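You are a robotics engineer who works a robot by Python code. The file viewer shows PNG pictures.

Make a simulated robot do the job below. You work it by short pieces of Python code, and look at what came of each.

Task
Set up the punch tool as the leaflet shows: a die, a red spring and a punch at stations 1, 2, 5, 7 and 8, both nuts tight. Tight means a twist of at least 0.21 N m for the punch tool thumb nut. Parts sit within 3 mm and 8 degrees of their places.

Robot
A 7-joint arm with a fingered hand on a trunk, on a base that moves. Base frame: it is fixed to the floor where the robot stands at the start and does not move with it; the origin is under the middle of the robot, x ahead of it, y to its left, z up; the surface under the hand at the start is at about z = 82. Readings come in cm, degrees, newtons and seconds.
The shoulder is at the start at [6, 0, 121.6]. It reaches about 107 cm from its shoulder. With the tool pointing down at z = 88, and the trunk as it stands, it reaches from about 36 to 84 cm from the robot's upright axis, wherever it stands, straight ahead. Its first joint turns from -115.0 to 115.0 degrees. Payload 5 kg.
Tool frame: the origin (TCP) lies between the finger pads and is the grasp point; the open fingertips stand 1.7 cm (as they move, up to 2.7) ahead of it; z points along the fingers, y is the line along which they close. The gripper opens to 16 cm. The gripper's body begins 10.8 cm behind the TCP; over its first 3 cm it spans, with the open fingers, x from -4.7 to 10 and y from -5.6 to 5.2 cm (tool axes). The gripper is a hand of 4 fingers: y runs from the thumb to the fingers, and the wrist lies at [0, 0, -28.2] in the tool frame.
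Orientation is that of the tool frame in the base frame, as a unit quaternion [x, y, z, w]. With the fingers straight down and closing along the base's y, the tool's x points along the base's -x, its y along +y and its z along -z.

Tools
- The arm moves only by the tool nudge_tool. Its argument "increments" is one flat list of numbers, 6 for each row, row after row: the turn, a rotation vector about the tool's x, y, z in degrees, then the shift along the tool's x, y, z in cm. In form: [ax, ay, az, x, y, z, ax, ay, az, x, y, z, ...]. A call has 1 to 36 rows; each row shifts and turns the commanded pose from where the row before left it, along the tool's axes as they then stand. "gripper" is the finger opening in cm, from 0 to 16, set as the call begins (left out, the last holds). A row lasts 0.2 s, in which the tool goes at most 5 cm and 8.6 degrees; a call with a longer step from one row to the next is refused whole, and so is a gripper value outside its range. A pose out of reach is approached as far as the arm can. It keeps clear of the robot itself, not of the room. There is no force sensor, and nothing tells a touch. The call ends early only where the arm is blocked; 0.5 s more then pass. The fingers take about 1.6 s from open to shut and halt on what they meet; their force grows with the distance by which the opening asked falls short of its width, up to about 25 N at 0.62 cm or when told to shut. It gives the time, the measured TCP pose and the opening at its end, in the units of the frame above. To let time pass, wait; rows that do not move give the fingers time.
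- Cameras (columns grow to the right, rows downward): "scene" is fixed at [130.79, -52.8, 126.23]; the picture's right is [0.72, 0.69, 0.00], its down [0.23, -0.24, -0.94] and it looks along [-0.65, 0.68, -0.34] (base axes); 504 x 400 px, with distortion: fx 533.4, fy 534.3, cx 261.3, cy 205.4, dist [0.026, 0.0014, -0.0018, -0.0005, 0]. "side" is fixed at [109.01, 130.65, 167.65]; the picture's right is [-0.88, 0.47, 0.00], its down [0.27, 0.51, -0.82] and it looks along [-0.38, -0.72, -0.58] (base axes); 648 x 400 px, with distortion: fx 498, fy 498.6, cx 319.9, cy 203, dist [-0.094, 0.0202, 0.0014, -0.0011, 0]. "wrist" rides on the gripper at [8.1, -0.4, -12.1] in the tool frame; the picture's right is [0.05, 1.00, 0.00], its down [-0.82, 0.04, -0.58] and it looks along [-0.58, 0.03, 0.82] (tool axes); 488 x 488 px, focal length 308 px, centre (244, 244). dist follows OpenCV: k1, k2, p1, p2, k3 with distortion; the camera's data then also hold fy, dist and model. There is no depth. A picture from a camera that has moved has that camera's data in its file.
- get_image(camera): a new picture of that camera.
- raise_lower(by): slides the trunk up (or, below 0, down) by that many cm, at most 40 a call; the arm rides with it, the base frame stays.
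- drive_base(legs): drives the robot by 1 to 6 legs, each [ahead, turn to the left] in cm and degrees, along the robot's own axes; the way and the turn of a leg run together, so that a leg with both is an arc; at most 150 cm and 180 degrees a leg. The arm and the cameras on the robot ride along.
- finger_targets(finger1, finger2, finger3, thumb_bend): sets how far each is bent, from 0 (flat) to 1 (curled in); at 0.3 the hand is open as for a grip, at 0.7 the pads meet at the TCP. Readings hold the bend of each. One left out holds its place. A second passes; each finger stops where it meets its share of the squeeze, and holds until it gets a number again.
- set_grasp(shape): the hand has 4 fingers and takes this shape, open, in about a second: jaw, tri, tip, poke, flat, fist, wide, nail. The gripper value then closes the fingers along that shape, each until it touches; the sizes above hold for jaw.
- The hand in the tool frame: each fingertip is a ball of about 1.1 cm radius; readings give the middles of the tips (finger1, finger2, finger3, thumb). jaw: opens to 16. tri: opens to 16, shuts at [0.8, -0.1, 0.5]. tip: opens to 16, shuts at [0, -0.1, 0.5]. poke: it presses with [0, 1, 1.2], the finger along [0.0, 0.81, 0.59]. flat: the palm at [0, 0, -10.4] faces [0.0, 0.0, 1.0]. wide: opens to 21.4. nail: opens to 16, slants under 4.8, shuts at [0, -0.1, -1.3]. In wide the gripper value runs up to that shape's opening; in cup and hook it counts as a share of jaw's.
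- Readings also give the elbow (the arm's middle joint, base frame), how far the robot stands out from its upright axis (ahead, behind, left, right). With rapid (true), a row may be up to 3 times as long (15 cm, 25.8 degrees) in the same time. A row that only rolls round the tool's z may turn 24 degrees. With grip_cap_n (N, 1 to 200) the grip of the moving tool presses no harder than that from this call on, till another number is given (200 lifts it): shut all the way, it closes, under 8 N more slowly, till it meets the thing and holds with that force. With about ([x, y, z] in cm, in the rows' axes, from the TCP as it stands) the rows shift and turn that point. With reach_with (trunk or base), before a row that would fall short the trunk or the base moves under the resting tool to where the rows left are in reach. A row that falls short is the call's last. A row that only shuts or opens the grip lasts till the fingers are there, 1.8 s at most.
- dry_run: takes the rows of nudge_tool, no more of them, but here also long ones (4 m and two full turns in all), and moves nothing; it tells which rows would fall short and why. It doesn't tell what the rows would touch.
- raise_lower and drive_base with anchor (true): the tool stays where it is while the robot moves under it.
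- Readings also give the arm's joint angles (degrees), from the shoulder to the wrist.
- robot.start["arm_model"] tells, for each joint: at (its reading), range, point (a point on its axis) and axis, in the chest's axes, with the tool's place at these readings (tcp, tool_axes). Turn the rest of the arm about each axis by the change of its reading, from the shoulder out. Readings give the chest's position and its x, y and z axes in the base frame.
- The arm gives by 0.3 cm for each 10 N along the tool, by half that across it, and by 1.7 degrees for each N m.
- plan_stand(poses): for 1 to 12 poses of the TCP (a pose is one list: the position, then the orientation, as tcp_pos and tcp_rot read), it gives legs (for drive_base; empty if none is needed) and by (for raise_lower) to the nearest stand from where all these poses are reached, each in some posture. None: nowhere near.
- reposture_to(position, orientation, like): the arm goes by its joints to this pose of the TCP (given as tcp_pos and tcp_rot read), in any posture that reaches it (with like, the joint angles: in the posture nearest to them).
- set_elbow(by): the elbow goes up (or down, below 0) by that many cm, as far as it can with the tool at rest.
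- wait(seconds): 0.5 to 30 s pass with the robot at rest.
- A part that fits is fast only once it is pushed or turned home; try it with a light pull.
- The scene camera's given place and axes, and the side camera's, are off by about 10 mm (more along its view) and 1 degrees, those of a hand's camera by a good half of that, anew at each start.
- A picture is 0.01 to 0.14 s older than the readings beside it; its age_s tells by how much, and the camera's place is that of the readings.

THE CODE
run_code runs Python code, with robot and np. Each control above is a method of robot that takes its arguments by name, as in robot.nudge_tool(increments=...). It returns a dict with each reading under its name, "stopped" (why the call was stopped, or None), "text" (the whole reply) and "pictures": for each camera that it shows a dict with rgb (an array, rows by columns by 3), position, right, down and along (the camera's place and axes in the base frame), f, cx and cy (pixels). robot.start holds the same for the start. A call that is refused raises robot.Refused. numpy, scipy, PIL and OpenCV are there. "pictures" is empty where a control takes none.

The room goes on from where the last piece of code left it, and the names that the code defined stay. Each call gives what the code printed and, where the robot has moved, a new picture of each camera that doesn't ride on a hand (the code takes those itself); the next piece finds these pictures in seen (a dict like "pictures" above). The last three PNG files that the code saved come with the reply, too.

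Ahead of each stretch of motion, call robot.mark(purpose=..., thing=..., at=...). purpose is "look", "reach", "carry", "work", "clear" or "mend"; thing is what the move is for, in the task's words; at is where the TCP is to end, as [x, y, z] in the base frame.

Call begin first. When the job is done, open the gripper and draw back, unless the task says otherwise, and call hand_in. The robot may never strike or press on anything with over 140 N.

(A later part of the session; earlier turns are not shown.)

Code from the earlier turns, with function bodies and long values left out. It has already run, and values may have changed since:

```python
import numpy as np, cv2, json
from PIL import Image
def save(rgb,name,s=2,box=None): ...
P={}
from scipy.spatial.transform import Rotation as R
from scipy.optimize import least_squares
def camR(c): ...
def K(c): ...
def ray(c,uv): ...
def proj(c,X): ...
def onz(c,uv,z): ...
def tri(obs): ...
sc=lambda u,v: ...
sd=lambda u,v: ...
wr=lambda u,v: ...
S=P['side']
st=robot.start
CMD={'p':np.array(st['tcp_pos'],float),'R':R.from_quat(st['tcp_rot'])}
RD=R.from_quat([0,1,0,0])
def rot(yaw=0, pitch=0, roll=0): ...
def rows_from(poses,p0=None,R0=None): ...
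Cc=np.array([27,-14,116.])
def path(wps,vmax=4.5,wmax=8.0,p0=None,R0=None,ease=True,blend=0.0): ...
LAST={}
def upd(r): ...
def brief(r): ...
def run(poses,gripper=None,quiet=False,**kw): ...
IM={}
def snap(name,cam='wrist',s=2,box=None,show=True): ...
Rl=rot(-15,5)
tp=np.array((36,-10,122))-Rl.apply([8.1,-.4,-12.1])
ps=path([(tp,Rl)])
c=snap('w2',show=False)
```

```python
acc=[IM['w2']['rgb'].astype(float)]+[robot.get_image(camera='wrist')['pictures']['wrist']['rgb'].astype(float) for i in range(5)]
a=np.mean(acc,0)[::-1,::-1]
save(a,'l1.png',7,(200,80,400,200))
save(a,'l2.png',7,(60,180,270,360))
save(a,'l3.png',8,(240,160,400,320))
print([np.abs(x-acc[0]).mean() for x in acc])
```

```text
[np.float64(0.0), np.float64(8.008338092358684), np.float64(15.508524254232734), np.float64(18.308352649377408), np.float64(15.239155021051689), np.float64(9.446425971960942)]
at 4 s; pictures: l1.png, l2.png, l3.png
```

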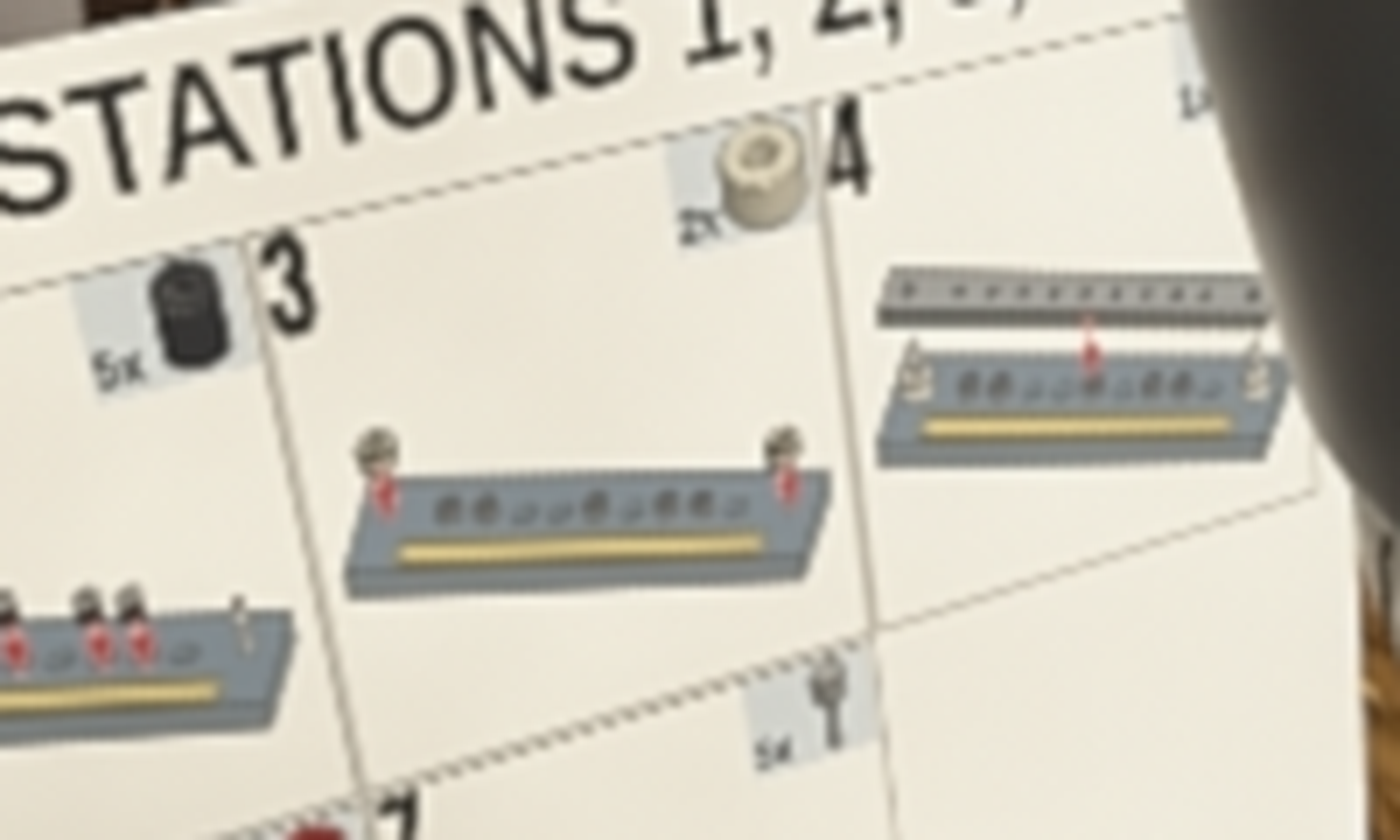

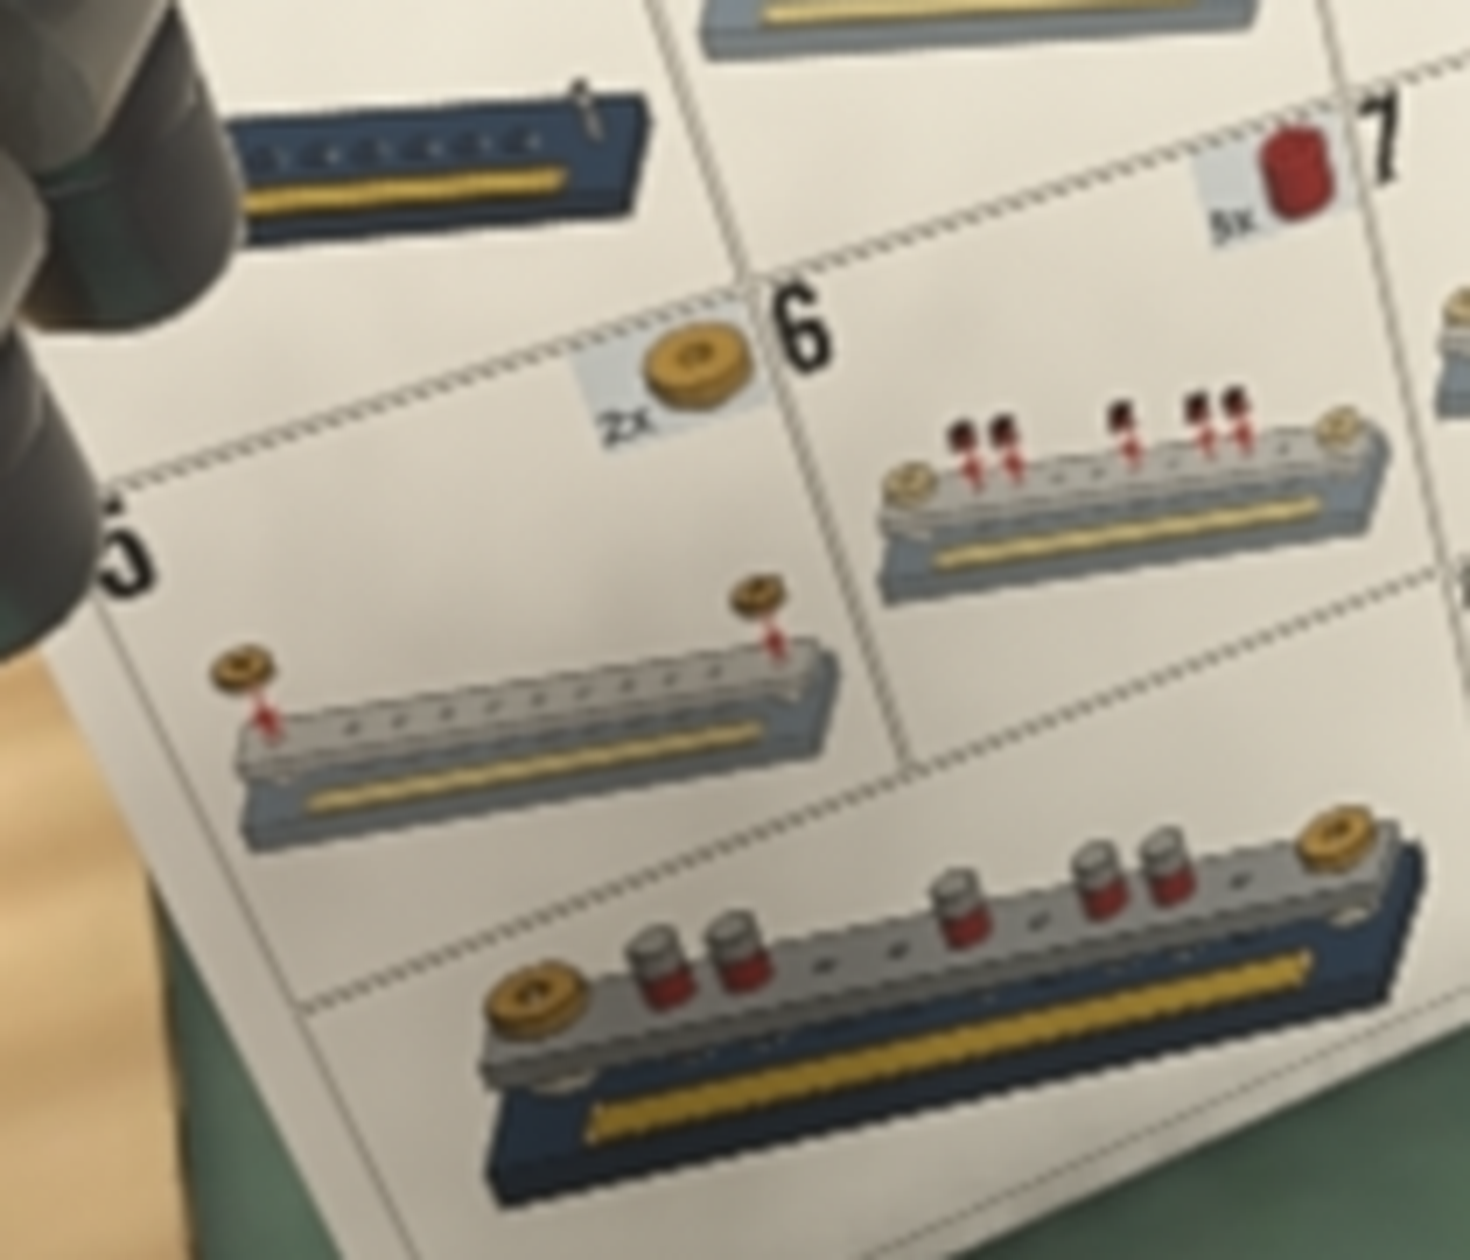

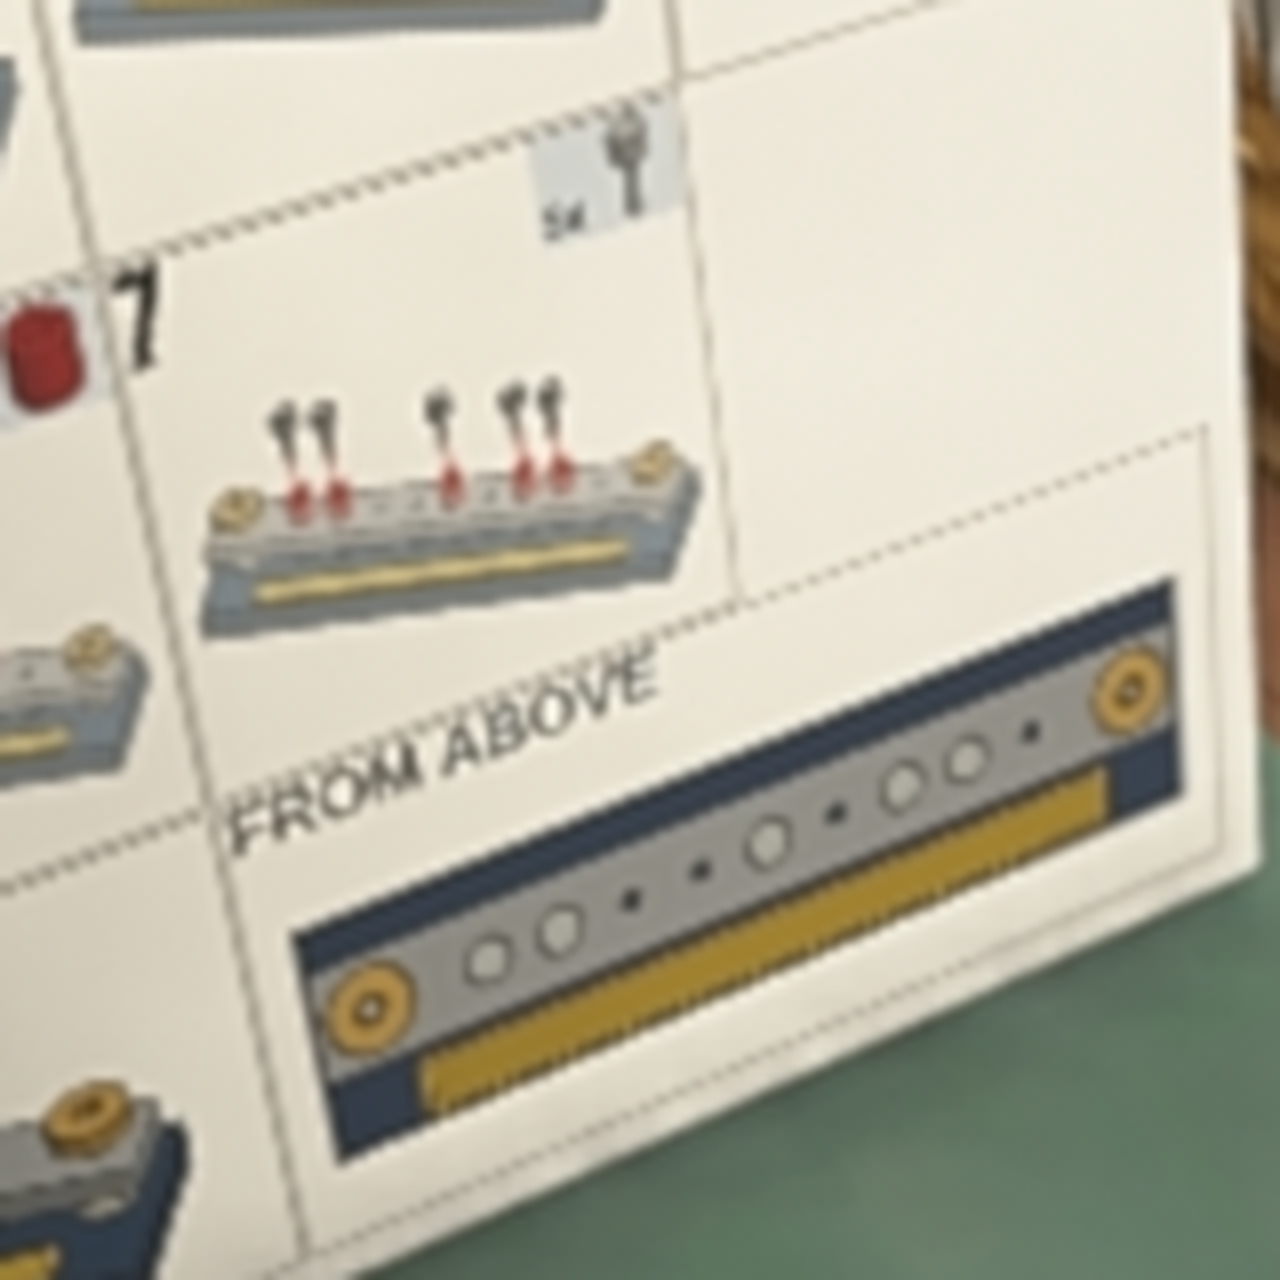

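```python
r=robot.get_image(camera='wrist'); print(r['text']); print({k:v for k,v in r['pictures']['wrist'].items() if k!='rgb'})
print({k:v for k,v in IM['w2'].items() if k!='rgb'})
w0,w1=IM['w0'],IM['w1']
print('table edge',[onz(w0,wr(*p),81.5) for p in [(5,305),(500,195),(970,122)]],[onz(w1,wr(*p),81.5) for p in [(5,337),(500,180),(970,22)]])
print('frame corner',[onz(w0,wr(757,104),z) for z in (10,20,30)],[onz(w1,wr(165,236),z) for z in (10,20,30)])
for z in (5,15,25,35):
    print('base rim',z,[onz(w0,wr(*p),z)[:2] for p in [(0,30),(90,92),(200,108),(290,60),(330,5)]],[onz(w1,wr(*p),z)[:2] for p in [(170,3),(240,40),(320,52),(390,35),(440,3)]])
q=[float(v) for v in rot(-85).as_quat()]
poses=[[x,y,83.5]+q for x,y in [(60.8,48.9),(68,65.2),(65.6,69.7),(78.5,12.1),(30.85,59.2),(42.3,64.7),(69,57.4),(74.2,11.8),(44.2,39.1),(47.2,10.8)]]
print(robot.plan_stand(poses=poses)['text'])
save(P['side']['rgb'],'side.png',4,(360,60,620,330))
```

```text
taken
{'position': array([ 36.02,  -9.92, 122.14]), 'right': array([ 0.21,  0.98, -0.  ]), 'down': array([ 0.75, -0.15,  0.64]), 'along': array([ 0.63, -0.14, -0.77]), 'f': 308.4, 'cx': 244.0, 'cy': 244.0, 'age_s': 0.022}
{'position': array([ 36.02,  -9.92, 122.14]), 'right': array([ 0.21,  0.98, -0.  ]), 'down': array([ 0.75, -0.15,  0.64]), 'along': array([ 0.63, -0.14, -0.77]), 'f': 308.4, 'cx': 244.0, 'cy': 244.0, 'age_s': 0.022, 'tcp_pos': [44.95, -11.72, 110.74], 'tcp_rot': [0.128, 0.991, -0.005, 0.042], 'fingertips': [[3.06, 8.99, 0.55], [0.03, 8.98, 0.63], [-3.0, 9.02, 0.68], [0.04, -9.21, 0.34]], 'gripper_width': 15.98}
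table edge [array([38.91,  8.89, 81.5 ]), array([29.1 , 46.76, 81.5 ]), array([23.07, 77.5 , 81.5 ])] [array([ 44.44, -16.18,  81.5 ]), array([35.87, 22.  , 81.5 ]), array([29.27, 49.33, 81.5 ])]
frame corner [array([25.59, 89.72, 10.  ]), array([25.2, 86. , 20. ]), array([24.81, 82.28, 30.  ])] [array([ 55.14, -38.24,  10.  ]), array([ 52.73, -33.06,  20.  ]), array([ 50.33, -27.88,  30.  ])]
base rim 5 [array([ 22.13, -33.31]), array([ 29.94, -21.52]), array([31.31, -3.44]), array([23.71, 12.85]), array([16.17, 20.12])] [array([ 22.73, -27.01]), array([ 27.92, -17.67]), array([30.23, -5.37]), array([28.73,  6.16]), array([25.27, 14.47])]
base rim 15 [array([ 22.03, -26.94]), array([ 29.21, -16.1 ]), array([30.47,  0.52]), array([23.48, 15.49]), array([16.56, 22.18])] [array([ 23.11, -22.98]), array([ 27.87, -14.41]), array([29.98, -3.13]), array([28.62,  7.45]), array([25.44, 15.07])]
base rim 25 [array([ 21.94, -20.56]), array([ 28.49, -10.68]), array([29.64,  4.48]), array([23.26, 18.13]), array([16.95, 24.23])] [array([ 23.49, -18.94]), array([ 27.82, -11.15]), array([29.74, -0.88]), array([28.5 ,  8.74]), array([25.6 , 15.67])]
base rim 35 [array([ 21.85, -14.19]), array([27.77, -5.26]), array([28.8 ,  8.44]), array([23.04, 20.78]), array([17.34, 26.29])] [array([ 23.86, -14.91]), array([27.77, -7.89]), array([29.5 ,  1.36]), array([28.38, 10.03]), array([25.77, 16.27])]
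legs: [[0.0, 71.6], [23.72, 0.0], [0.0, -71.6]]
by: -10.0
at 4 s; pictures: scene, side, side.png
```

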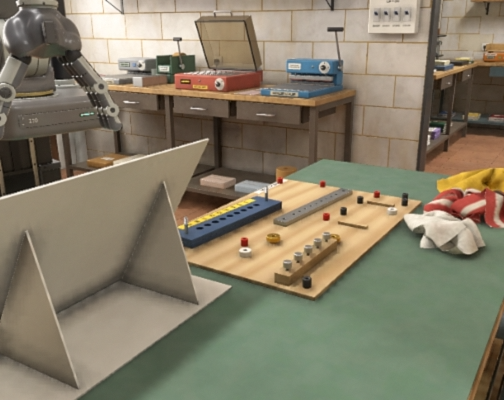

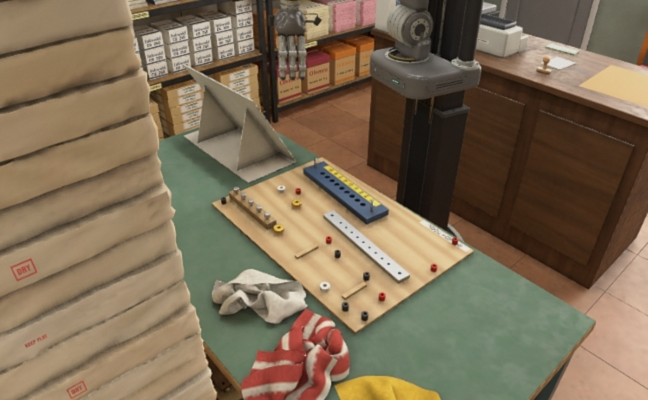

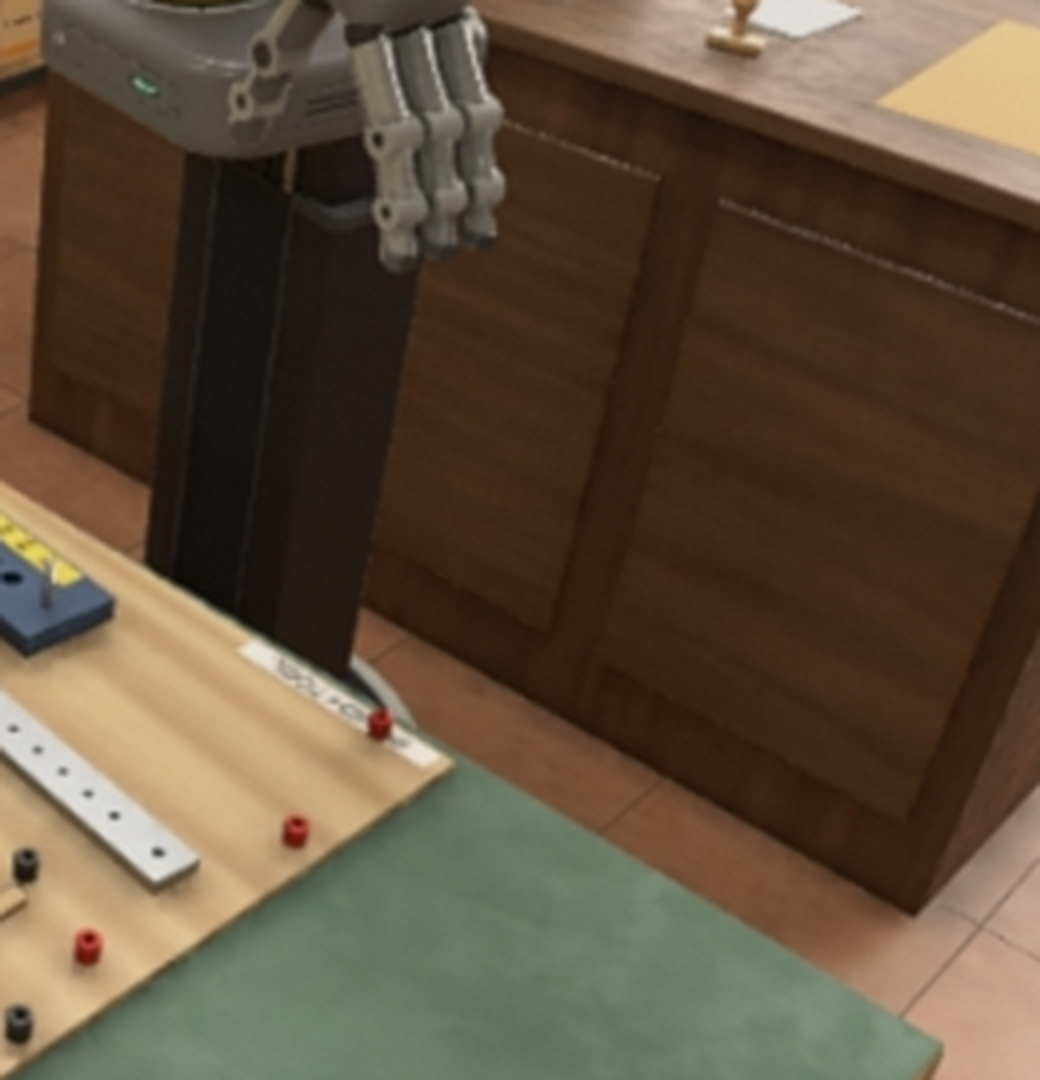

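```python
def spline(wps,vmax=4.5,wmax=8.0,rad=4.0,endslow=True):
    """polyline with rounded corners; the turn is spread along it; slows at the end"""
    P_=[CMD['p'].copy()]+[np.array(w[0],float) for w in wps]; R_=[CMD['R']]+[w[1] for w in wps]
    pts=[];rs=[]
    from scipy.spatial.transform import Slerp
    sl=Slerp(np.arange(len(P_)),R.concatenate(R_))
    lin=lambda s:(lambda i:P_[i]+(P_[i+1]-P_[i])*(s-i))(min(int(s),len(P_)-2))
    L=[max(np.linalg.norm(P_[i+1]-P_[i]),1e-6) for i in range(len(P_)-1)]
    ss=np.linspace(0,len(P_)-1,200*(len(P_)-1)+1); pts=np.array([lin(s) for s in ss])
    for i in range(1,len(P_)-1):
        d=min(rad,.45*L[i-1],.45*L[i]); a=i-d/L[i-1]; b=i+d/L[i]; A,B=lin(a),lin(b)
        for k,s in enumerate(ss):
            if a<s<b:
                u=.5*(s-a)/(i-a) if s<i else .5+.5*(s-i)/(b-i)
                pts[k]=(1-u)**2*A+2*u*(1-u)*P_[i]+u*u*B
    Rs=sl(ss); dl=np.linalg.norm(np.diff(pts,axis=0),axis=1); da=np.degrees((Rs[:-1].inv()*Rs[1:]).magnitude())
    rem=np.cumsum(dl[::-1])[::-1]
    v=np.minimum(vmax,0.8+0.7*rem) if endslow else np.full_like(dl,vmax)
    tt=np.r_[0,np.cumsum(np.maximum(dl/v,da/wmax)+1e-9)]; n=max(1,int(np.ceil(tt[-1])))
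    out=[]
    for k in range(1,n+1):
        s=np.interp(tt[-1]*k/n,tt,ss); out.append((np.array([np.interp(s,ss,pts[:,j]) for j in range(3)]),sl(min(s,ss[-1]))))
    return out
def snap(name,cam='wrist',s=2,box=None,show=True,n=4):
    ims=[robot.get_image(camera=cam)['pictures'][cam] for i in range(n)]
    c=dict(ims[-1]); same=[x['rgb'].astype(np.float32) for x in ims[1 if n>2 else 0:] if np.allclose(x['position'],c['position'])]
    c['rgb']=np.mean(same,0)
    for k in ['tcp_pos','tcp_rot','fingertips','gripper_width']: c[k]=LAST.get(k)
    c['cmd']=(CMD['p'].copy(),CMD['R'])
    IM[name]=c
    if show: save(c['rgb'],name+'.png',s,box)
    return c
RW=rot(-80)
ps=spline([((50,14,111),rot(-50)),((60,20,98),RW)]); print(len(ps))
print(robot.dry_run(increments=rows_from(ps+path([((78.5,12.1,92),RW),((78.5,12.1,84),RW)],p0=ps[-1][0],R0=RW)))['text'])
robot.mark(purpose='reach',thing='die',at=[78.5,12.1,84.2])
r=upd(robot.set_grasp(shape='tip')); print(r['text'])
r=run(ps,gripper=3.0); print(r['text'])
snap('w3')
```

```text
11
every row is in reach
fingertips at the last pose, as now bent (base frame): [[86.9, 16.6, 83.4], [87.5, 13.6, 83.4], [88.0, 10.7, 83.4], [69.5, 10.5, 83.6]]
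t: 4.7
tcp_pos: [44.89, -11.65, 110.74]
tcp_rot: [0.128, 0.991, -0.006, 0.043]
gripper_width: 15.98
shape: tip
bend: [0.01, 0.3, 0.01, 0.28]
fingertips: [[3.02, 12.52, -1.48], [0.03, 8.98, 0.63], [-2.99, 12.51, -1.52], [-0.06, -9.32, 0.37]]
joint angles: [4.9, 1.6, -12.0, 127.0, -13.8, 54.2, -106.8]
elbow: [10.86, -1.01, 160.18]
trunk travel left (down, up): [-82.5, 16.5]
robot x, y, heading: [-0.11, 0.23, -0.0]
stands out: [52.3, 30.2, 34.5, 34.5]
chest position: [0.0, 0.02, 121.56]
chest axes: [[1.0, 0.0, 0.0], [0.0, 1.0, -0.0001], [0.0, 0.0001, 1.0]]
t 7.3 tcp [60.29, 20.05, 97.93] rpy [ -0.16   0.01 -80.02] w 3.26 stopped None J [-21.9, 37.1, -2.2, 95.8, -12.7, 55.1, -5.8]
t: 7.3
tcp_pos: [60.29, 20.05, 97.93]
tcp_rot: [0.643, 0.766, -0.001, -0.001]
gripper_width: 3.26
shape: tip
bend: [0.04, 0.65, 0.04, 0.61]
fingertips: [[2.95, 12.21, -1.42], [-0.02, 2.2, 0.56], [-3.04, 12.25, -1.33], [-0.03, -3.17, 0.42]]
joint angles: [-21.9, 37.1, -2.2, 95.8, -12.7, 55.1, -5.8]
elbow: [30.67, 9.74, 150.17]
joints allow a turn about the tool's z of: [260.0, -190.0]
trunk travel left (down, up): [-82.5, 16.5]
robot x, y, heading: [-0.11, 0.23, -0.0]
stands out: [74.6, 30.2, 34.5, 34.5]
chest position: [0.03, 0.02, 121.56]
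chest axes: [[1.0, 0.0, -0.0003], [0.0, 1.0, -0.0001], [0.0003, 0.0001, 1.0]]
at 7 s; pictures: scene, side, w3.png
```

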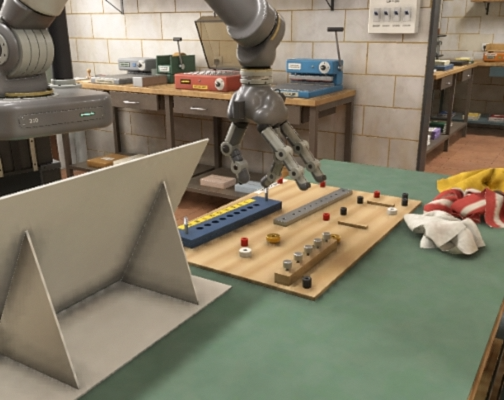

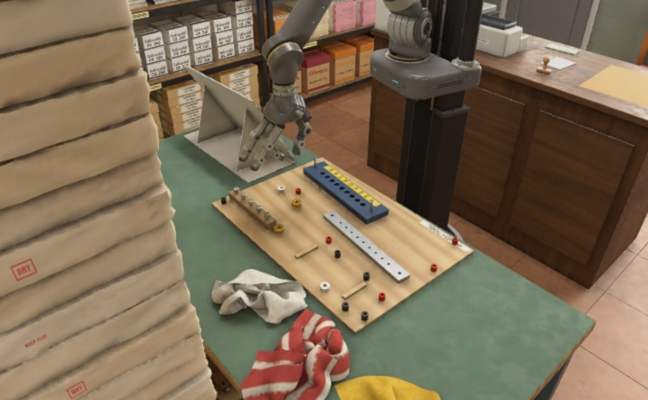

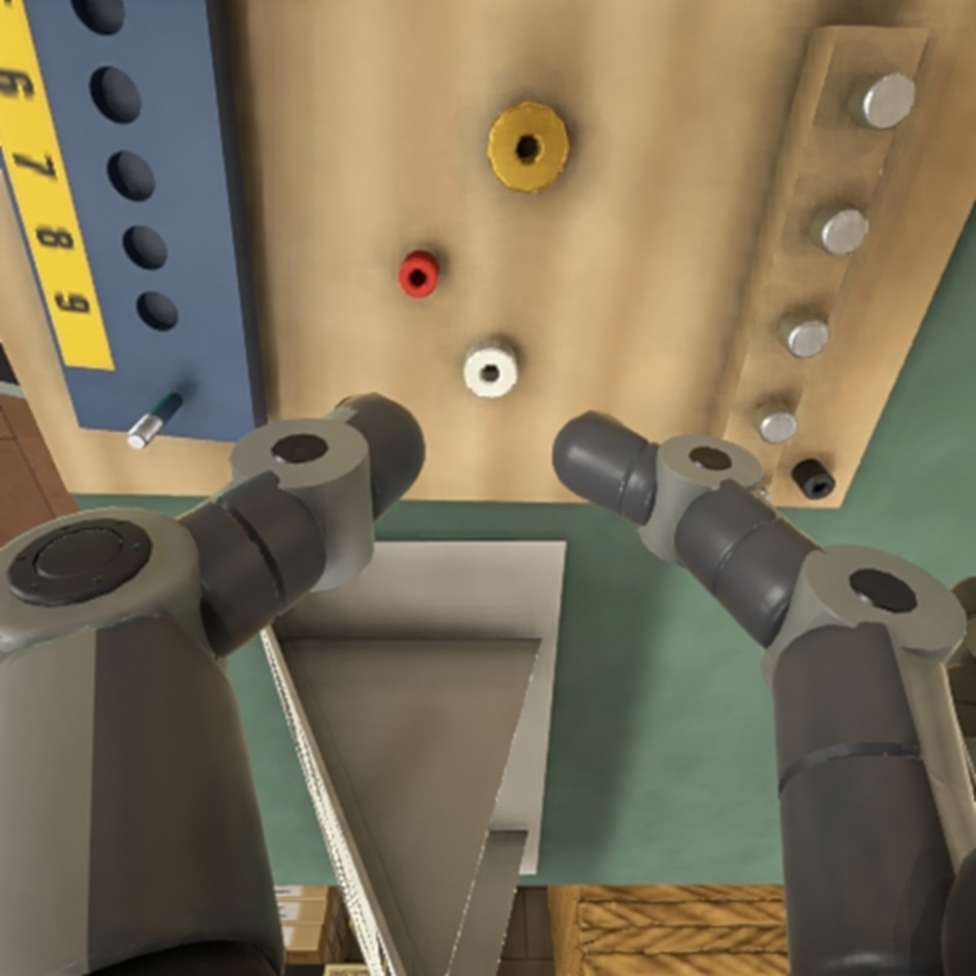

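```python
from scipy.ndimage import map_coordinates, gaussian_filter
# nominal mount from the readings
Ms=[];ts=[]
for k in ['w0','w1','w2','w3']:
    c=IM[k]; Rt=R.from_quat(c['tcp_rot']); Ms.append(Rt.inv()*R.from_matrix(camR(c).T)); ts.append(Rt.inv().apply(c['position']-np.array(c['tcp_pos'])))
    print(k,ts[-1],Ms[-1].as_rotvec(degrees=True))
M0=R.concatenate(Ms).mean(); T0=np.mean(ts,0)
CAL={'x':np.zeros(7)}
def toolpose(c):
    Rt=R.from_matrix(camR(c).T)*M0.inv(); return c['position']-Rt.apply(T0),Rt
def cam(c,x=None,d=None):
    if isinstance(c,str): c=IM[c]
    x=CAL['x'] if x is None else x
    p,Rt=toolpose(c)
    if d is None: d=c.get('d')
    if d is not None: p=p+d[:3]; Rt=R.from_rotvec(d[3:6],degrees=True)*Rt
    Rc=(Rt*R.from_rotvec(x[3:6],degrees=True)*M0).as_matrix()
    return dict(rgb=c['rgb'],position=p+Rt.apply(T0+x[:3]),right=Rc[:,0],down=Rc[:,1],along=Rc[:,2],f=c['f']*(1+x[6]/100),cx=c['cx']-.5,cy=c['cy']-.5,tp=p,tR=Rt)
def pj(c,X):
    if 'dist' in c: return proj(c,X)
    Y=(np.atleast_2d(X)-c['position'])@camR(c).T
    return np.c_[c['cx']+c['f']*Y[:,0]/Y[:,2],c['cy']+c['f']*Y[:,1]/Y[:,2]]
def samp(c,uv):
    im=np.asarray(c['rgb'],np.float32)
    return np.stack([map_coordinates(im[...,k],[uv[...,1],uv[...,0]],order=3,mode='nearest') for k in range(3)],-1)
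def fitc(c,X,r,w=0.3,it=3,arc=None,fixr=False,pol=0):
    """fit a level circle near X (height X[2]); returns centre, radius, rms, share of inliers"""
    X=np.array(X,float); th=np.linspace(0,2*np.pi,72,endpoint=False) if arc is None else np.radians(np.linspace(arc[0],arc[1],48))
    D=np.c_[np.cos(th),np.sin(th),0*th]
    for i in range(it):
        rr=np.linspace(max(r-w,.02),r+w,61)
        uv=pj(c,(X+D[:,None]*rr[None,:,None]).reshape(-1,3)).reshape(len(th),-1,2)
        v=samp(c,uv); g=np.gradient(v,axis=1)
        g=np.linalg.norm(g,axis=2) if pol==0 else pol*g.sum(2)
        j=np.argmax(g[:,1:-1],1)+1; e=X[:2]+D[:,:2]*rr[j][:,None]; wt=np.sqrt(np.clip(g[np.arange(len(j)),j]/np.median(g[np.arange(len(j)),j]),0,1.5))
        f=lambda q:wt*(np.linalg.norm(e-q[:2],axis=1)-(r if fixr else q[2]))
        s=least_squares(f,[X[0],X[1],r],loss='cauchy',f_scale=.02); X[:2]=s.x[:2]
        if not fixr: r=s.x[2]
        w=max(w*.6,.12)
    res=f(s.x); return X,r,float(np.median(np.abs(res))),float(np.mean(np.abs(res)<.04))
def circ(X,r,n=40):
    th=np.linspace(0,2*np.pi,n); return np.array(X)+r*np.c_[np.cos(th),np.sin(th),0*th]
def show(c,name,curves=(),box=None,s=4,gain=1.0):
    box=box or (0,0,c['rgb'].shape[1],c['rgb'].shape[0]); box=[int(b) for b in box]
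    a=np.clip(255*(np.asarray(c['rgb'],float)/255)**(1/gain),0,255).astype(np.uint8)
    im=np.array(Image.fromarray(a).crop(box).resize(((box[2]-box[0])*s,(box[3]-box[1])*s),Image.BICUBIC))
    for i,cv in enumerate(curves):
        uv=(pj(c,cv)-box[:2]+.5)*s-.5
        for u in uv:
            if np.all(np.abs(u)<1e4): cv2.circle(im,(int(round(u[0])),int(round(u[1]))),1,(0,255,0),-1)
    if name: Image.fromarray(im).save(name)
    return im
OBS={}
def add(v,k,uv,sig=.5): OBS[(v,k)]=(np.array(uv,float),sig)
for k,p in dict(h1=(351,409),h2=(320,411),h3=(289,412),h4=(258,414),h5=(227,416),h6=(196,418),bR=(353,499),bL=(669,484),nut1=(249,547),nut2=(346,620),sL=(397,428)).items(): add('w0',k,wr(*p),.7)
for k,p in dict(h1=(712,315),h2=(675,321),h3=(638,327),h4=(602,333),h5=(566,339),h6=(531,345),h7=(496,351),h8=(461,357),h9=(427,362),bR=(680,427),nut1=(551,496),nut2=(641,570),wh2=(446,506),red5=(484,468),sR=(367,395),sL=(793,326),p1=(597,597),p2=(555,606),p3=(513,613),p4=(473,621)).items(): add('w1',k,wr(*p),.7)
for k,p in dict(h6=(116,94),h7=(131,176),h8=(145,247),h9=(157,310),nut1=(528,148),wh2=(490,373),red5=(418,277),sR=(136,441),p1=(889,100),p2=(845,232),p3=(808,338),p4=(777,427)).items(): add('w3',k,wr(*p),.7)
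PT={}
def BA(verbose=True,extra=None,sp=.05,sa=.07):
    views=sorted({v for v,k in OBS}); names=sorted({k for v,k in OBS})
    names=[k for k in names if sum((v,k) in OBS for v in views)>=2]
    for k in names:
        if k not in PT: PT[k]=tri([(cam(v),OBS[v,k][0]) for v in views if (v,k) in OBS])[0]
    idx={v:[(i,k) for i,k in enumerate(names) if (v,k) in OBS] for v in views}
    def f(q,parts=False):
        x=q[:7]; D=q[7:7+6*len(views)].reshape(-1,6); X=q[7+6*len(views):].reshape(-1,3); out=[];pp={}
        for v,d in zip(views,D):
            if not idx[v]: continue
            c=cam(v,x,d); e=pj(c,X[[i for i,k in idx[v]]])-np.array([OBS[v,k][0] for i,k in idx[v]]); pp[v]=e
            out.append((e/np.array([OBS[v,k][1] for i,k in idx[v]])[:,None]).ravel())
        out+=[x/np.array([.4,.4,.4,.5,.5,.5,.1]),(D/np.array([sp,sp,sp,sa,sa,sa])).ravel()]
        if extra: out.append(extra(x,dict(zip(names,X))))
        return pp if parts else np.concatenate(out)
    q0=np.r_[CAL['x'],np.concatenate([IM[v].get('d',np.zeros(6)) for v in views]),np.concatenate([PT[k] for k in names])]
    s=least_squares(f,q0,loss='soft_l1',f_scale=2.); q=s.x
    CAL['x']=q[:7]
    for v,d in zip(views,q[7:7+6*len(views)].reshape(-1,6)): IM[v]['d']=d
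    for k,X in zip(names,q[7+6*len(views):].reshape(-1,3)): PT[k]=X
    sd_=np.sqrt(np.diag(np.linalg.inv(s.jac.T@s.jac)))
    print('cal',np.round(q[:7],3).tolist(),'sd',sd_[:7])
    if verbose:
        for v,e in f(q,True).items(): print(v,'rms %.2f'%np.sqrt((e**2).mean()),'d',IM[v]['d'],[(k,np.round(x,1).tolist()) for (i,k),x in zip(idx[v],e) if np.abs(x).max()>2.5*OBS[v,k][1]])
        for k,sx in zip(names,sd_[7+6*len(views):].reshape(-1,3)): print(k,PT[k],sx)
BA()
c=cam('w3'); ft=np.array(IM['w3']['fingertips'])
def ball(c,X,r=1.1):
    d=X-c['position']; L=np.linalg.norm(d); d/=L; a=np.cross(d,[0.3,.1,1]); a/=np.linalg.norm(a); b=np.cross(d,a); th=np.linspace(0,2*np.pi,60)
    return X-d*r*r/L+r*np.sqrt(1-r*r/L/L)*(np.outer(np.cos(th),a)+np.outer(np.sin(th),b))
show(c,'a.png',[ball(c,c['tp']+c['tR'].apply(ft[i])) for i in (1,3)],(140,170,350,300),6,1.5);
```

```text
w0 [  8.03  -0.56 -12.05] [-28.19 -26.84  84.  ]
w1 [  8.17  -0.59 -12.12] [-28.09 -26.76  83.95]
w2 [  8.1   -0.52 -12.13] [-28.07 -26.76  84.13]
w3 [  7.99  -0.28 -12.28] [-28.09 -26.68  84.04]
cal [-0.388, -0.343, 0.027, -0.31, -0.187, 0.199, 0.005] sd [0.28 0.22 0.4  0.32 0.31 0.25 0.1 ]
w0 rms 0.11 d [-0.    0.01 -0.    0.01  0.   -0.  ] []
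w1 rms 0.17 d [ 0.01 -0.01  0.01 -0.   -0.01  0.01] []
w3 rms 0.11 d [-0.01  0.   -0.    0.   -0.   -0.01] []
bR [54.53 35.07 84.58] [0.29 0.23 0.54]
h1 [45.01 35.8  85.49] [0.24 0.21 0.51]
h2 [45.29 33.34 85.48] [0.23 0.2  0.51]
h3 [45.57 30.86 85.39] [0.22 0.2  0.51]
h4 [45.84 28.39 85.42] [0.22 0.19 0.51]
h5 [46.12 25.91 85.41] [0.21 0.19 0.52]
h6 [46.43 23.45 85.39] [0.15 0.17 0.45]
h7 [46.69 20.96 85.43] [0.15 0.16 0.46]
h8 [46.96 18.48 85.45] [0.14 0.15 0.46]
h9 [47.2  16.   85.43] [0.14 0.15 0.46]
nut1 [60.53 24.91 84.78] [0.16 0.2  0.5 ]
nut2 [69.8  33.25 85.02] [0.44 0.27 0.6 ]
p1 [71.43 29.   86.65] [0.34 0.26 0.71]
p2 [72.1  25.06 86.91] [0.34 0.24 0.68]
p3 [72.94 21.12 86.77] [0.32 0.24 0.64]
p4 [73.54 17.25 87.02] [0.31 0.25 0.6 ]
red5 [57.35 19.42 84.66] [0.14 0.18 0.5 ]
sL [44.61 39.82 88.87] [0.25 0.2  0.49]
sR [47.62 12.05 89.13] [0.13 0.15 0.45]
wh2 [61.18 15.89 84.61] [0.15 0.19 0.52]
at 7 s; pictures: a.png
```

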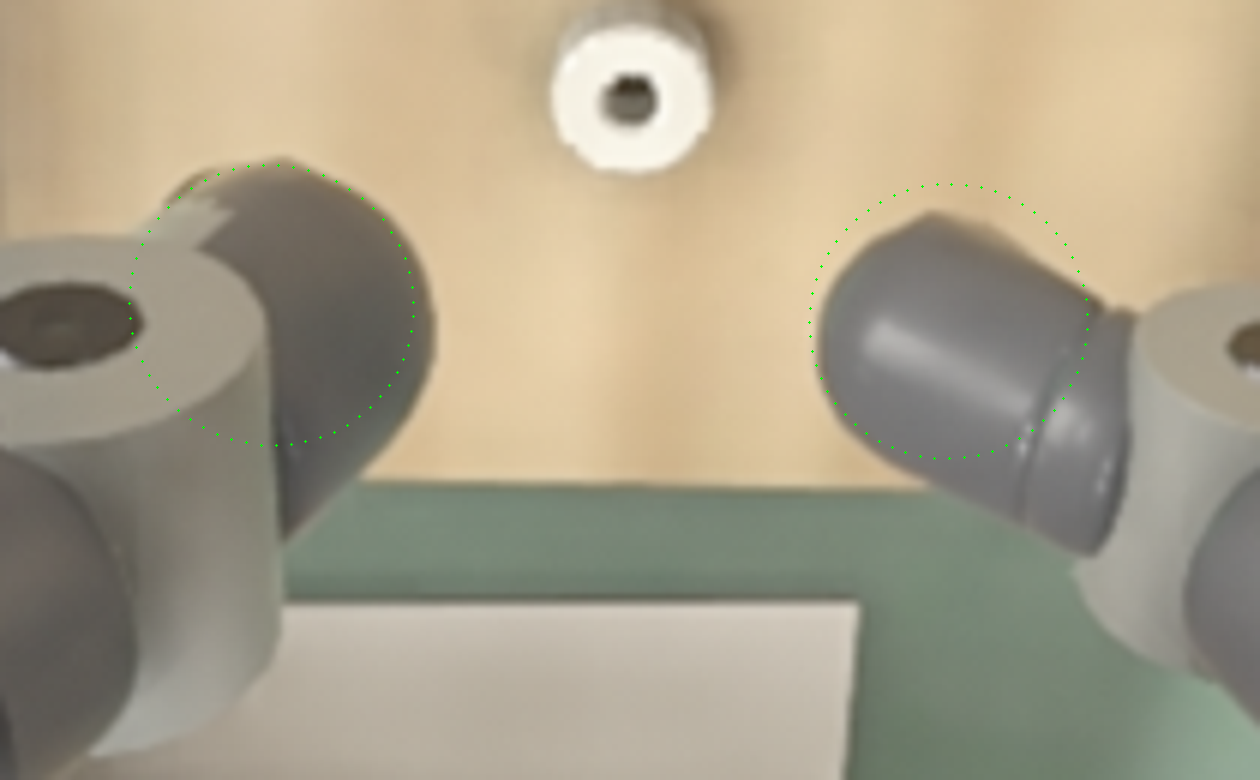

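```python
print(list(robot.get_image(camera='wrist').keys()))
for k in ['w0','w1','w2','w3']: print(k,toolpose(IM[k])[0],IM[k]['tcp_pos'],IM[k]['position']-toolpose(IM[k])[1].apply([8.1,-.4,-12.1]),IM[k].get('fingertips'))
IM['w0']['fingertips']=st['fingertips']
c=cam('w2'); ft=np.array(IM['w2']['fingertips'])
a=show(c,None,[ball(c,c['tp']+c['tR'].apply(ft[i])) for i in range(4)],(0,140,100,300),6,1.5)
b=show(c,None,[ball(c,c['tp']+c['tR'].apply(ft[i])) for i in range(4)],(378,140,488,300),6,1.5)
Image.fromarray(np.hstack([a,b])).save('a.png')
s1=snap('s3','scene',8,(215,90,345,210),n=8); s2=snap('d3','side',8,(225,85,335,185),n=8)
```

```text
['stopped', 'text', 'taken', 'pictures']
w0 [ 29.04  46.06 116.62] [28.98, 46.13, 116.7] [ 29.07  45.97 116.67] None
w1 [ 35.84  21.3  114.02] [35.95, 21.39, 114.05] [ 35.86  21.22 114.07] [[3.06, 8.99, 0.55], [0.03, 8.98, 0.63], [-3.0, 9.02, 0.68], [0.04, -9.21, 0.34]]
w2 [ 44.91 -11.75 110.72] [44.95, -11.72, 110.74] [ 44.91 -11.84 110.76] [[3.06, 8.99, 0.55], [0.03, 8.98, 0.63], [-3.0, 9.02, 0.68], [0.04, -9.21, 0.34]]
w3 [60.51 20.02 98.05] [60.29, 20.05, 97.93] [60.43 19.97 98.1 ] [[2.95, 12.21, -1.42], [-0.02, 2.2, 0.56], [-3.04, 12.25, -1.33], [-0.03, -3.17, 0.42]]
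at 7 s; pictures: a.png, s3.png, d3.png
```

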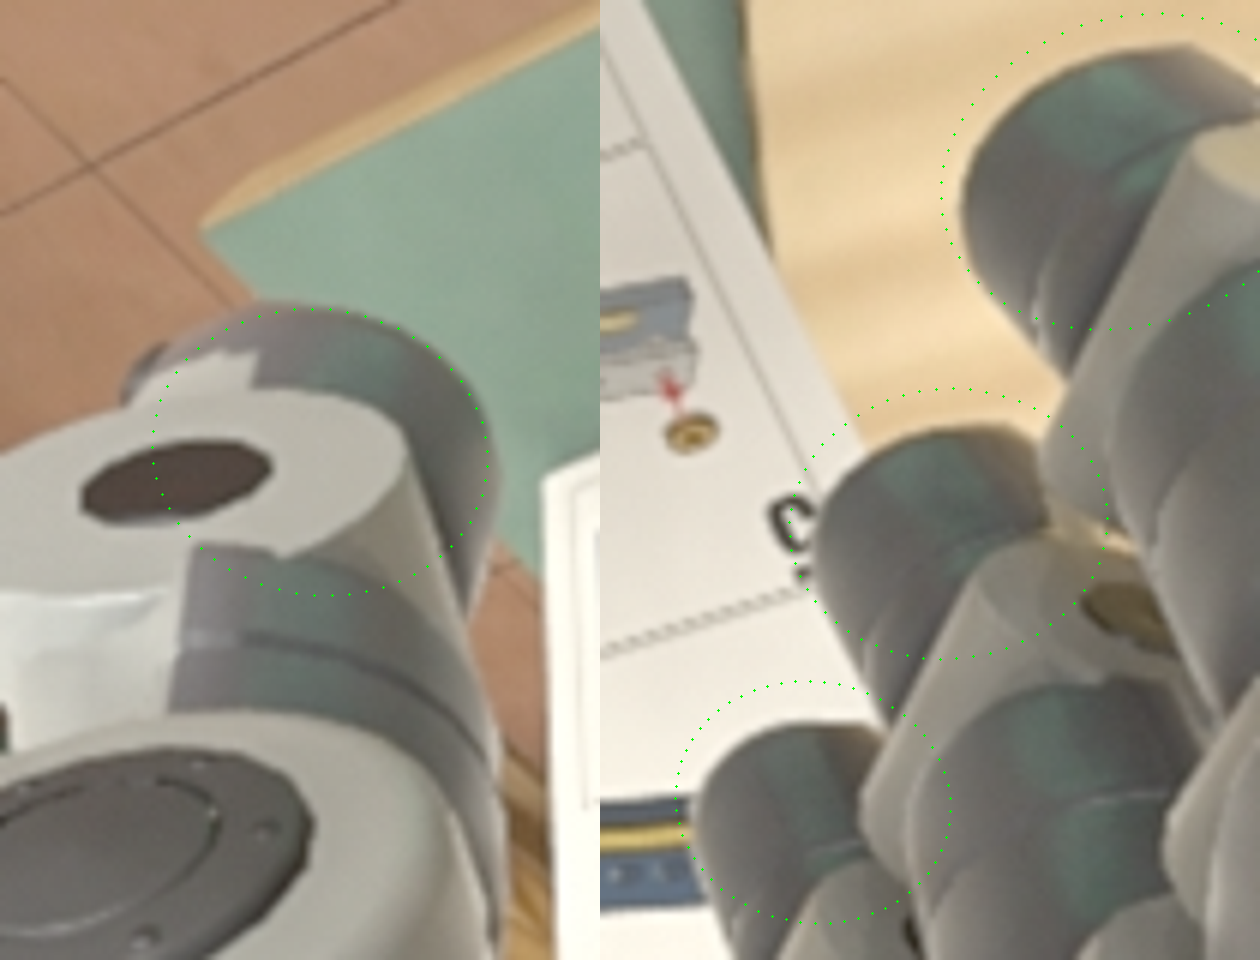

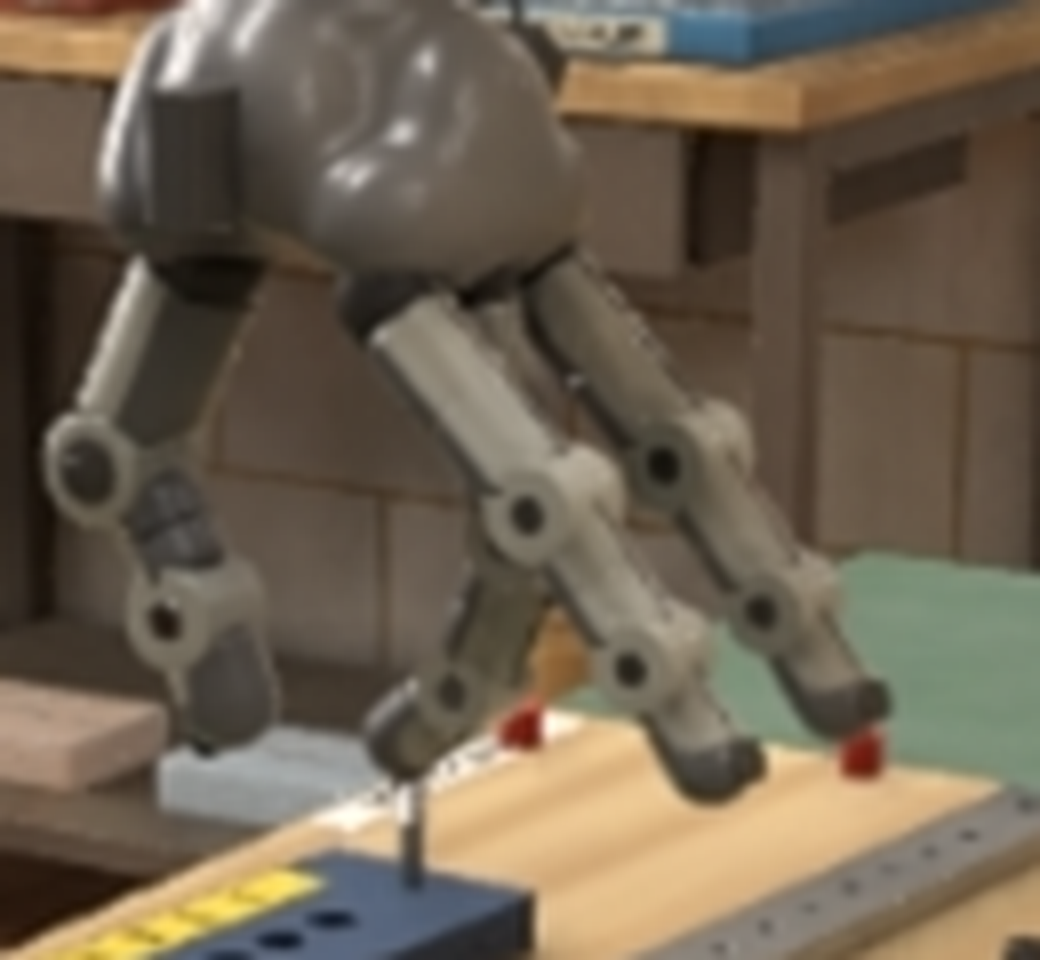

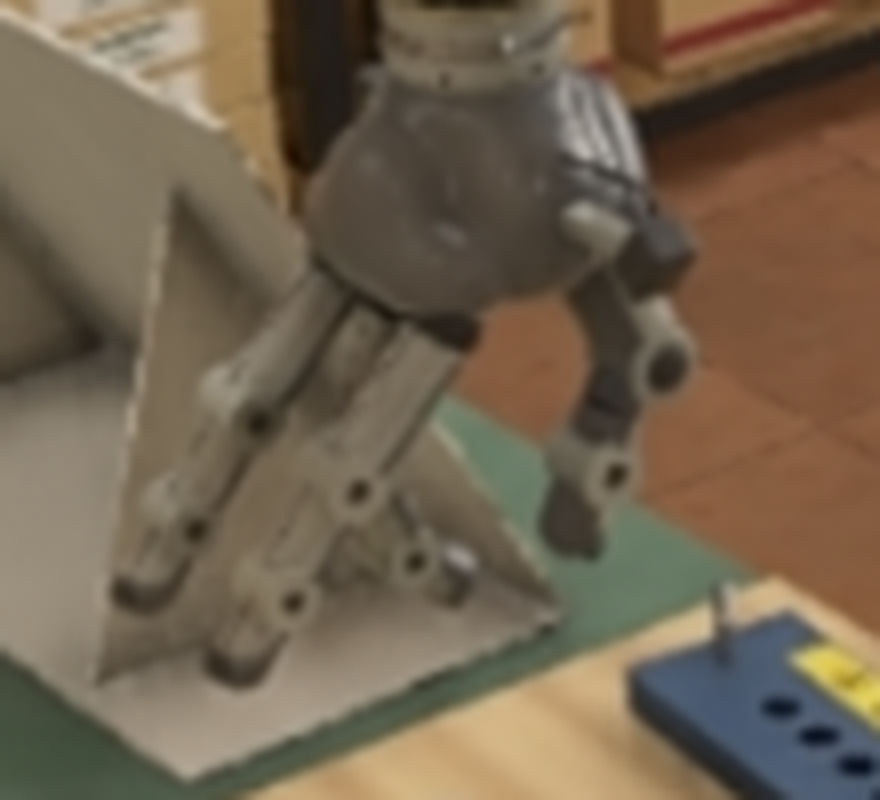

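```python
print(robot.dry_run(increments=[0,0,0,0,0,0])['text'])
print([CMD['p']+CMD['R'].apply(f) for f in LAST['fingertips']])
T0=np.array([8.08,-.48,-12.1])
add('w1','cFR',wr(428,649),1); add('w3','cFR',wr(841,507),1); add('w1','cNR',wr(240,272),1); add('w3','cNR',wr(76,493),1)
add('w0','lab',wr(514,268),1); add('w1','lab',wr(935,113),1)
BA(False); print(PT['cFR'],PT['cNR'],PT['lab'])
def refine(v,k,r,w=.25,sig=.3,pol=0,X=None,minin=.6,z=None):
    c=cam(v); X=np.array(PT[k] if X is None else X,float)
    uv=pj(c,X)[0]
    if not(8<uv[0]<480 and 8<uv[1]<480): return
    Y,rr,m,inl=fitc(c,X,r,w,pol=pol); ok=inl>=minin and np.linalg.norm(Y-X)<.35
    print(v,k,Y,'r %.3f med %.3f in %.2f'%(rr,m,inl),'' if ok else 'REJ')
    if ok: add(v,k,pj(c,Y)[0],sig)
    return circ(Y,rr)
cv=[]
for v,ks in [('w0',range(1,7)),('w1',range(1,10)),('w3',range(6,10))]:
    cv=[refine(v,'h%d'%i,.73,pol=1) for i in ks]
for v in ['w0','w1','w3']:
    cv2_=[refine(v,'nut1',.35,.15,pol=1)]+([refine(v,'wh2',.35,.15,pol=1),refine(v,'red5',.3,.15,pol=1)] if v!='w0' else [])
BA()
c=cam('w3')
show(c,'a.png',cv+cv2_,(30,20,300,230),5,1.3)
show(c,'b.png',[],(370,190,440,270),14,1.8);
```

```text
every row is in reach
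fingertips at the last pose, as now bent (base frame): [[71.7, 25.1, 99.4], [62.2, 20.4, 97.5], [72.7, 19.2, 99.4], [57.0, 19.5, 97.6]]
[array([71.51, 25.03, 99.42]), array([62.17, 20.36, 97.44]), array([72.59, 19.13, 99.33]), array([56.88, 19.42, 97.58])]
cal [-0.484, -0.42, 0.028, -0.325, -0.007, 0.174, 0.001] sd [0.27 0.21 0.4  0.31 0.3  0.24 0.1 ]
[81.88 11.68 83.18] [40.87  3.39 82.83] [34.13 47.92 83.17]
w0 h1 [44.99 35.77 85.45] r 0.789 med 0.013 in 0.96 
w0 h2 [45.28 33.29 85.43] r 0.790 med 0.007 in 1.00 
w0 h3 [45.59 30.76 85.34] r 0.790 med 0.013 in 0.97 
w0 h4 [45.86 28.3  85.36] r 0.792 med 0.008 in 1.00 
w0 h5 [46.15 25.8  85.35] r 0.799 med 0.013 in 0.94 
w0 h6 [46.41 23.32 85.37] r 0.791 med 0.016 in 0.97 
w1 h1 [44.98 35.73 85.45] r 0.795 med 0.008 in 0.97 
w1 h2 [45.26 33.27 85.43] r 0.791 med 0.008 in 0.99 
w1 h3 [45.57 30.82 85.34] r 0.788 med 0.011 in 0.94 
w1 h4 [45.84 28.34 85.36] r 0.797 med 0.009 in 0.97 
w1 h5 [46.11 25.86 85.35] r 0.799 med 0.008 in 1.00 
w1 h6 [46.38 23.39 85.37] r 0.800 med 0.008 in 0.97 
w1 h7 [46.63 20.91 85.41] r 0.800 med 0.008 in 1.00 
w1 h8 [46.9  18.43 85.42] r 0.806 med 0.011 in 0.97 
w1 h9 [47.19 15.95 85.4 ] r 0.798 med 0.011 in 0.94 
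w3 h6 [46.34 23.38 85.37] r 0.825 med 0.004 in 1.00 
w3 h7 [46.62 20.91 85.41] r 0.824 med 0.004 in 1.00 
w3 h8 [46.89 18.43 85.42] r 0.820 med 0.005 in 1.00 
w3 h9 [47.14 15.93 85.4 ] r 0.816 med 0.006 in 1.00 
w0 nut1 [60.53 24.73 84.69] r 0.317 med 0.015 in 0.76 
w1 nut1 [60.48 24.88 84.69] r 0.390 med 0.014 in 0.79 
w1 wh2 [61.16 15.79 84.53] r 0.342 med 0.012 in 0.81 
w1 red5 [57.41 19.34 84.59] r 0.335 med 0.016 in 0.81 
w3 nut1 [60.45 24.85 84.69] r 0.426 med 0.014 in 0.72 
w3 wh2 [61.1  15.85 84.53] r 0.424 med 0.009 in 0.93 
w3 red5 [57.26 19.34 84.59] r 0.338 med 0.008 in 1.00 
cal [-0.493, -0.501, 0.029, -0.45, 0.003, 0.172, 0.011] sd [0.25 0.19 0.4  0.29 0.27 0.22 0.1 ]
w0 rms 0.07 d [-0.    0.01  0.    0.01  0.    0.01] []
w1 rms 0.25 d [ 0.01 -0.01  0.   -0.01  0.    0.01] []
w3 rms 0.22 d [-0.01  0.   -0.    0.   -0.01 -0.03] []
bR [54.5  35.04 84.46] [0.27 0.21 0.53]
cFR [81.84 11.68 83.23] [0.55 0.36 0.73]
cNR [40.87  3.41 82.81] [0.13 0.18 0.48]
h1 [45.04 35.78 85.34] [0.17 0.17 0.45]
h2 [45.3  33.3  85.36] [0.16 0.17 0.44]
h3 [45.55 30.81 85.39] [0.15 0.17 0.44]
h4 [45.83 28.35 85.38] [0.15 0.16 0.45]
h5 [46.1  25.86 85.39] [0.14 0.15 0.45]
h6 [46.36 23.39 85.43] [0.12 0.14 0.43]
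h7 [46.62 20.91 85.43] [0.11 0.14 0.43]
h8 [46.89 18.44 85.44] [0.11 0.13 0.43]
h9 [47.15 15.96 85.46] [0.1  0.12 0.43]
lab [34.14 47.94 83.19] [0.23 0.24 0.56]
nut1 [60.41 24.85 84.78] [0.13 0.18 0.46]
nut2 [69.8  33.23 84.85] [0.42 0.24 0.59]
p1 [71.44 28.97 86.47] [0.31 0.22 0.66]
p2 [72.11 25.01 86.75] [0.31 0.22 0.63]
p3 [72.93 21.05 86.64] [0.29 0.22 0.59]
p4 [73.5  17.18 86.93] [0.28 0.23 0.56]
red5 [57.25 19.39 84.78] [0.12 0.16 0.45]
sL [44.59 39.78 88.82] [0.22 0.19 0.48]
sR [47.56 12.03 89.1 ] [0.11 0.14 0.44]
wh2 [61.07 15.85 84.58] [0.12 0.16 0.46]
at 7 s; pictures: scene, side, a.png, b.png
```

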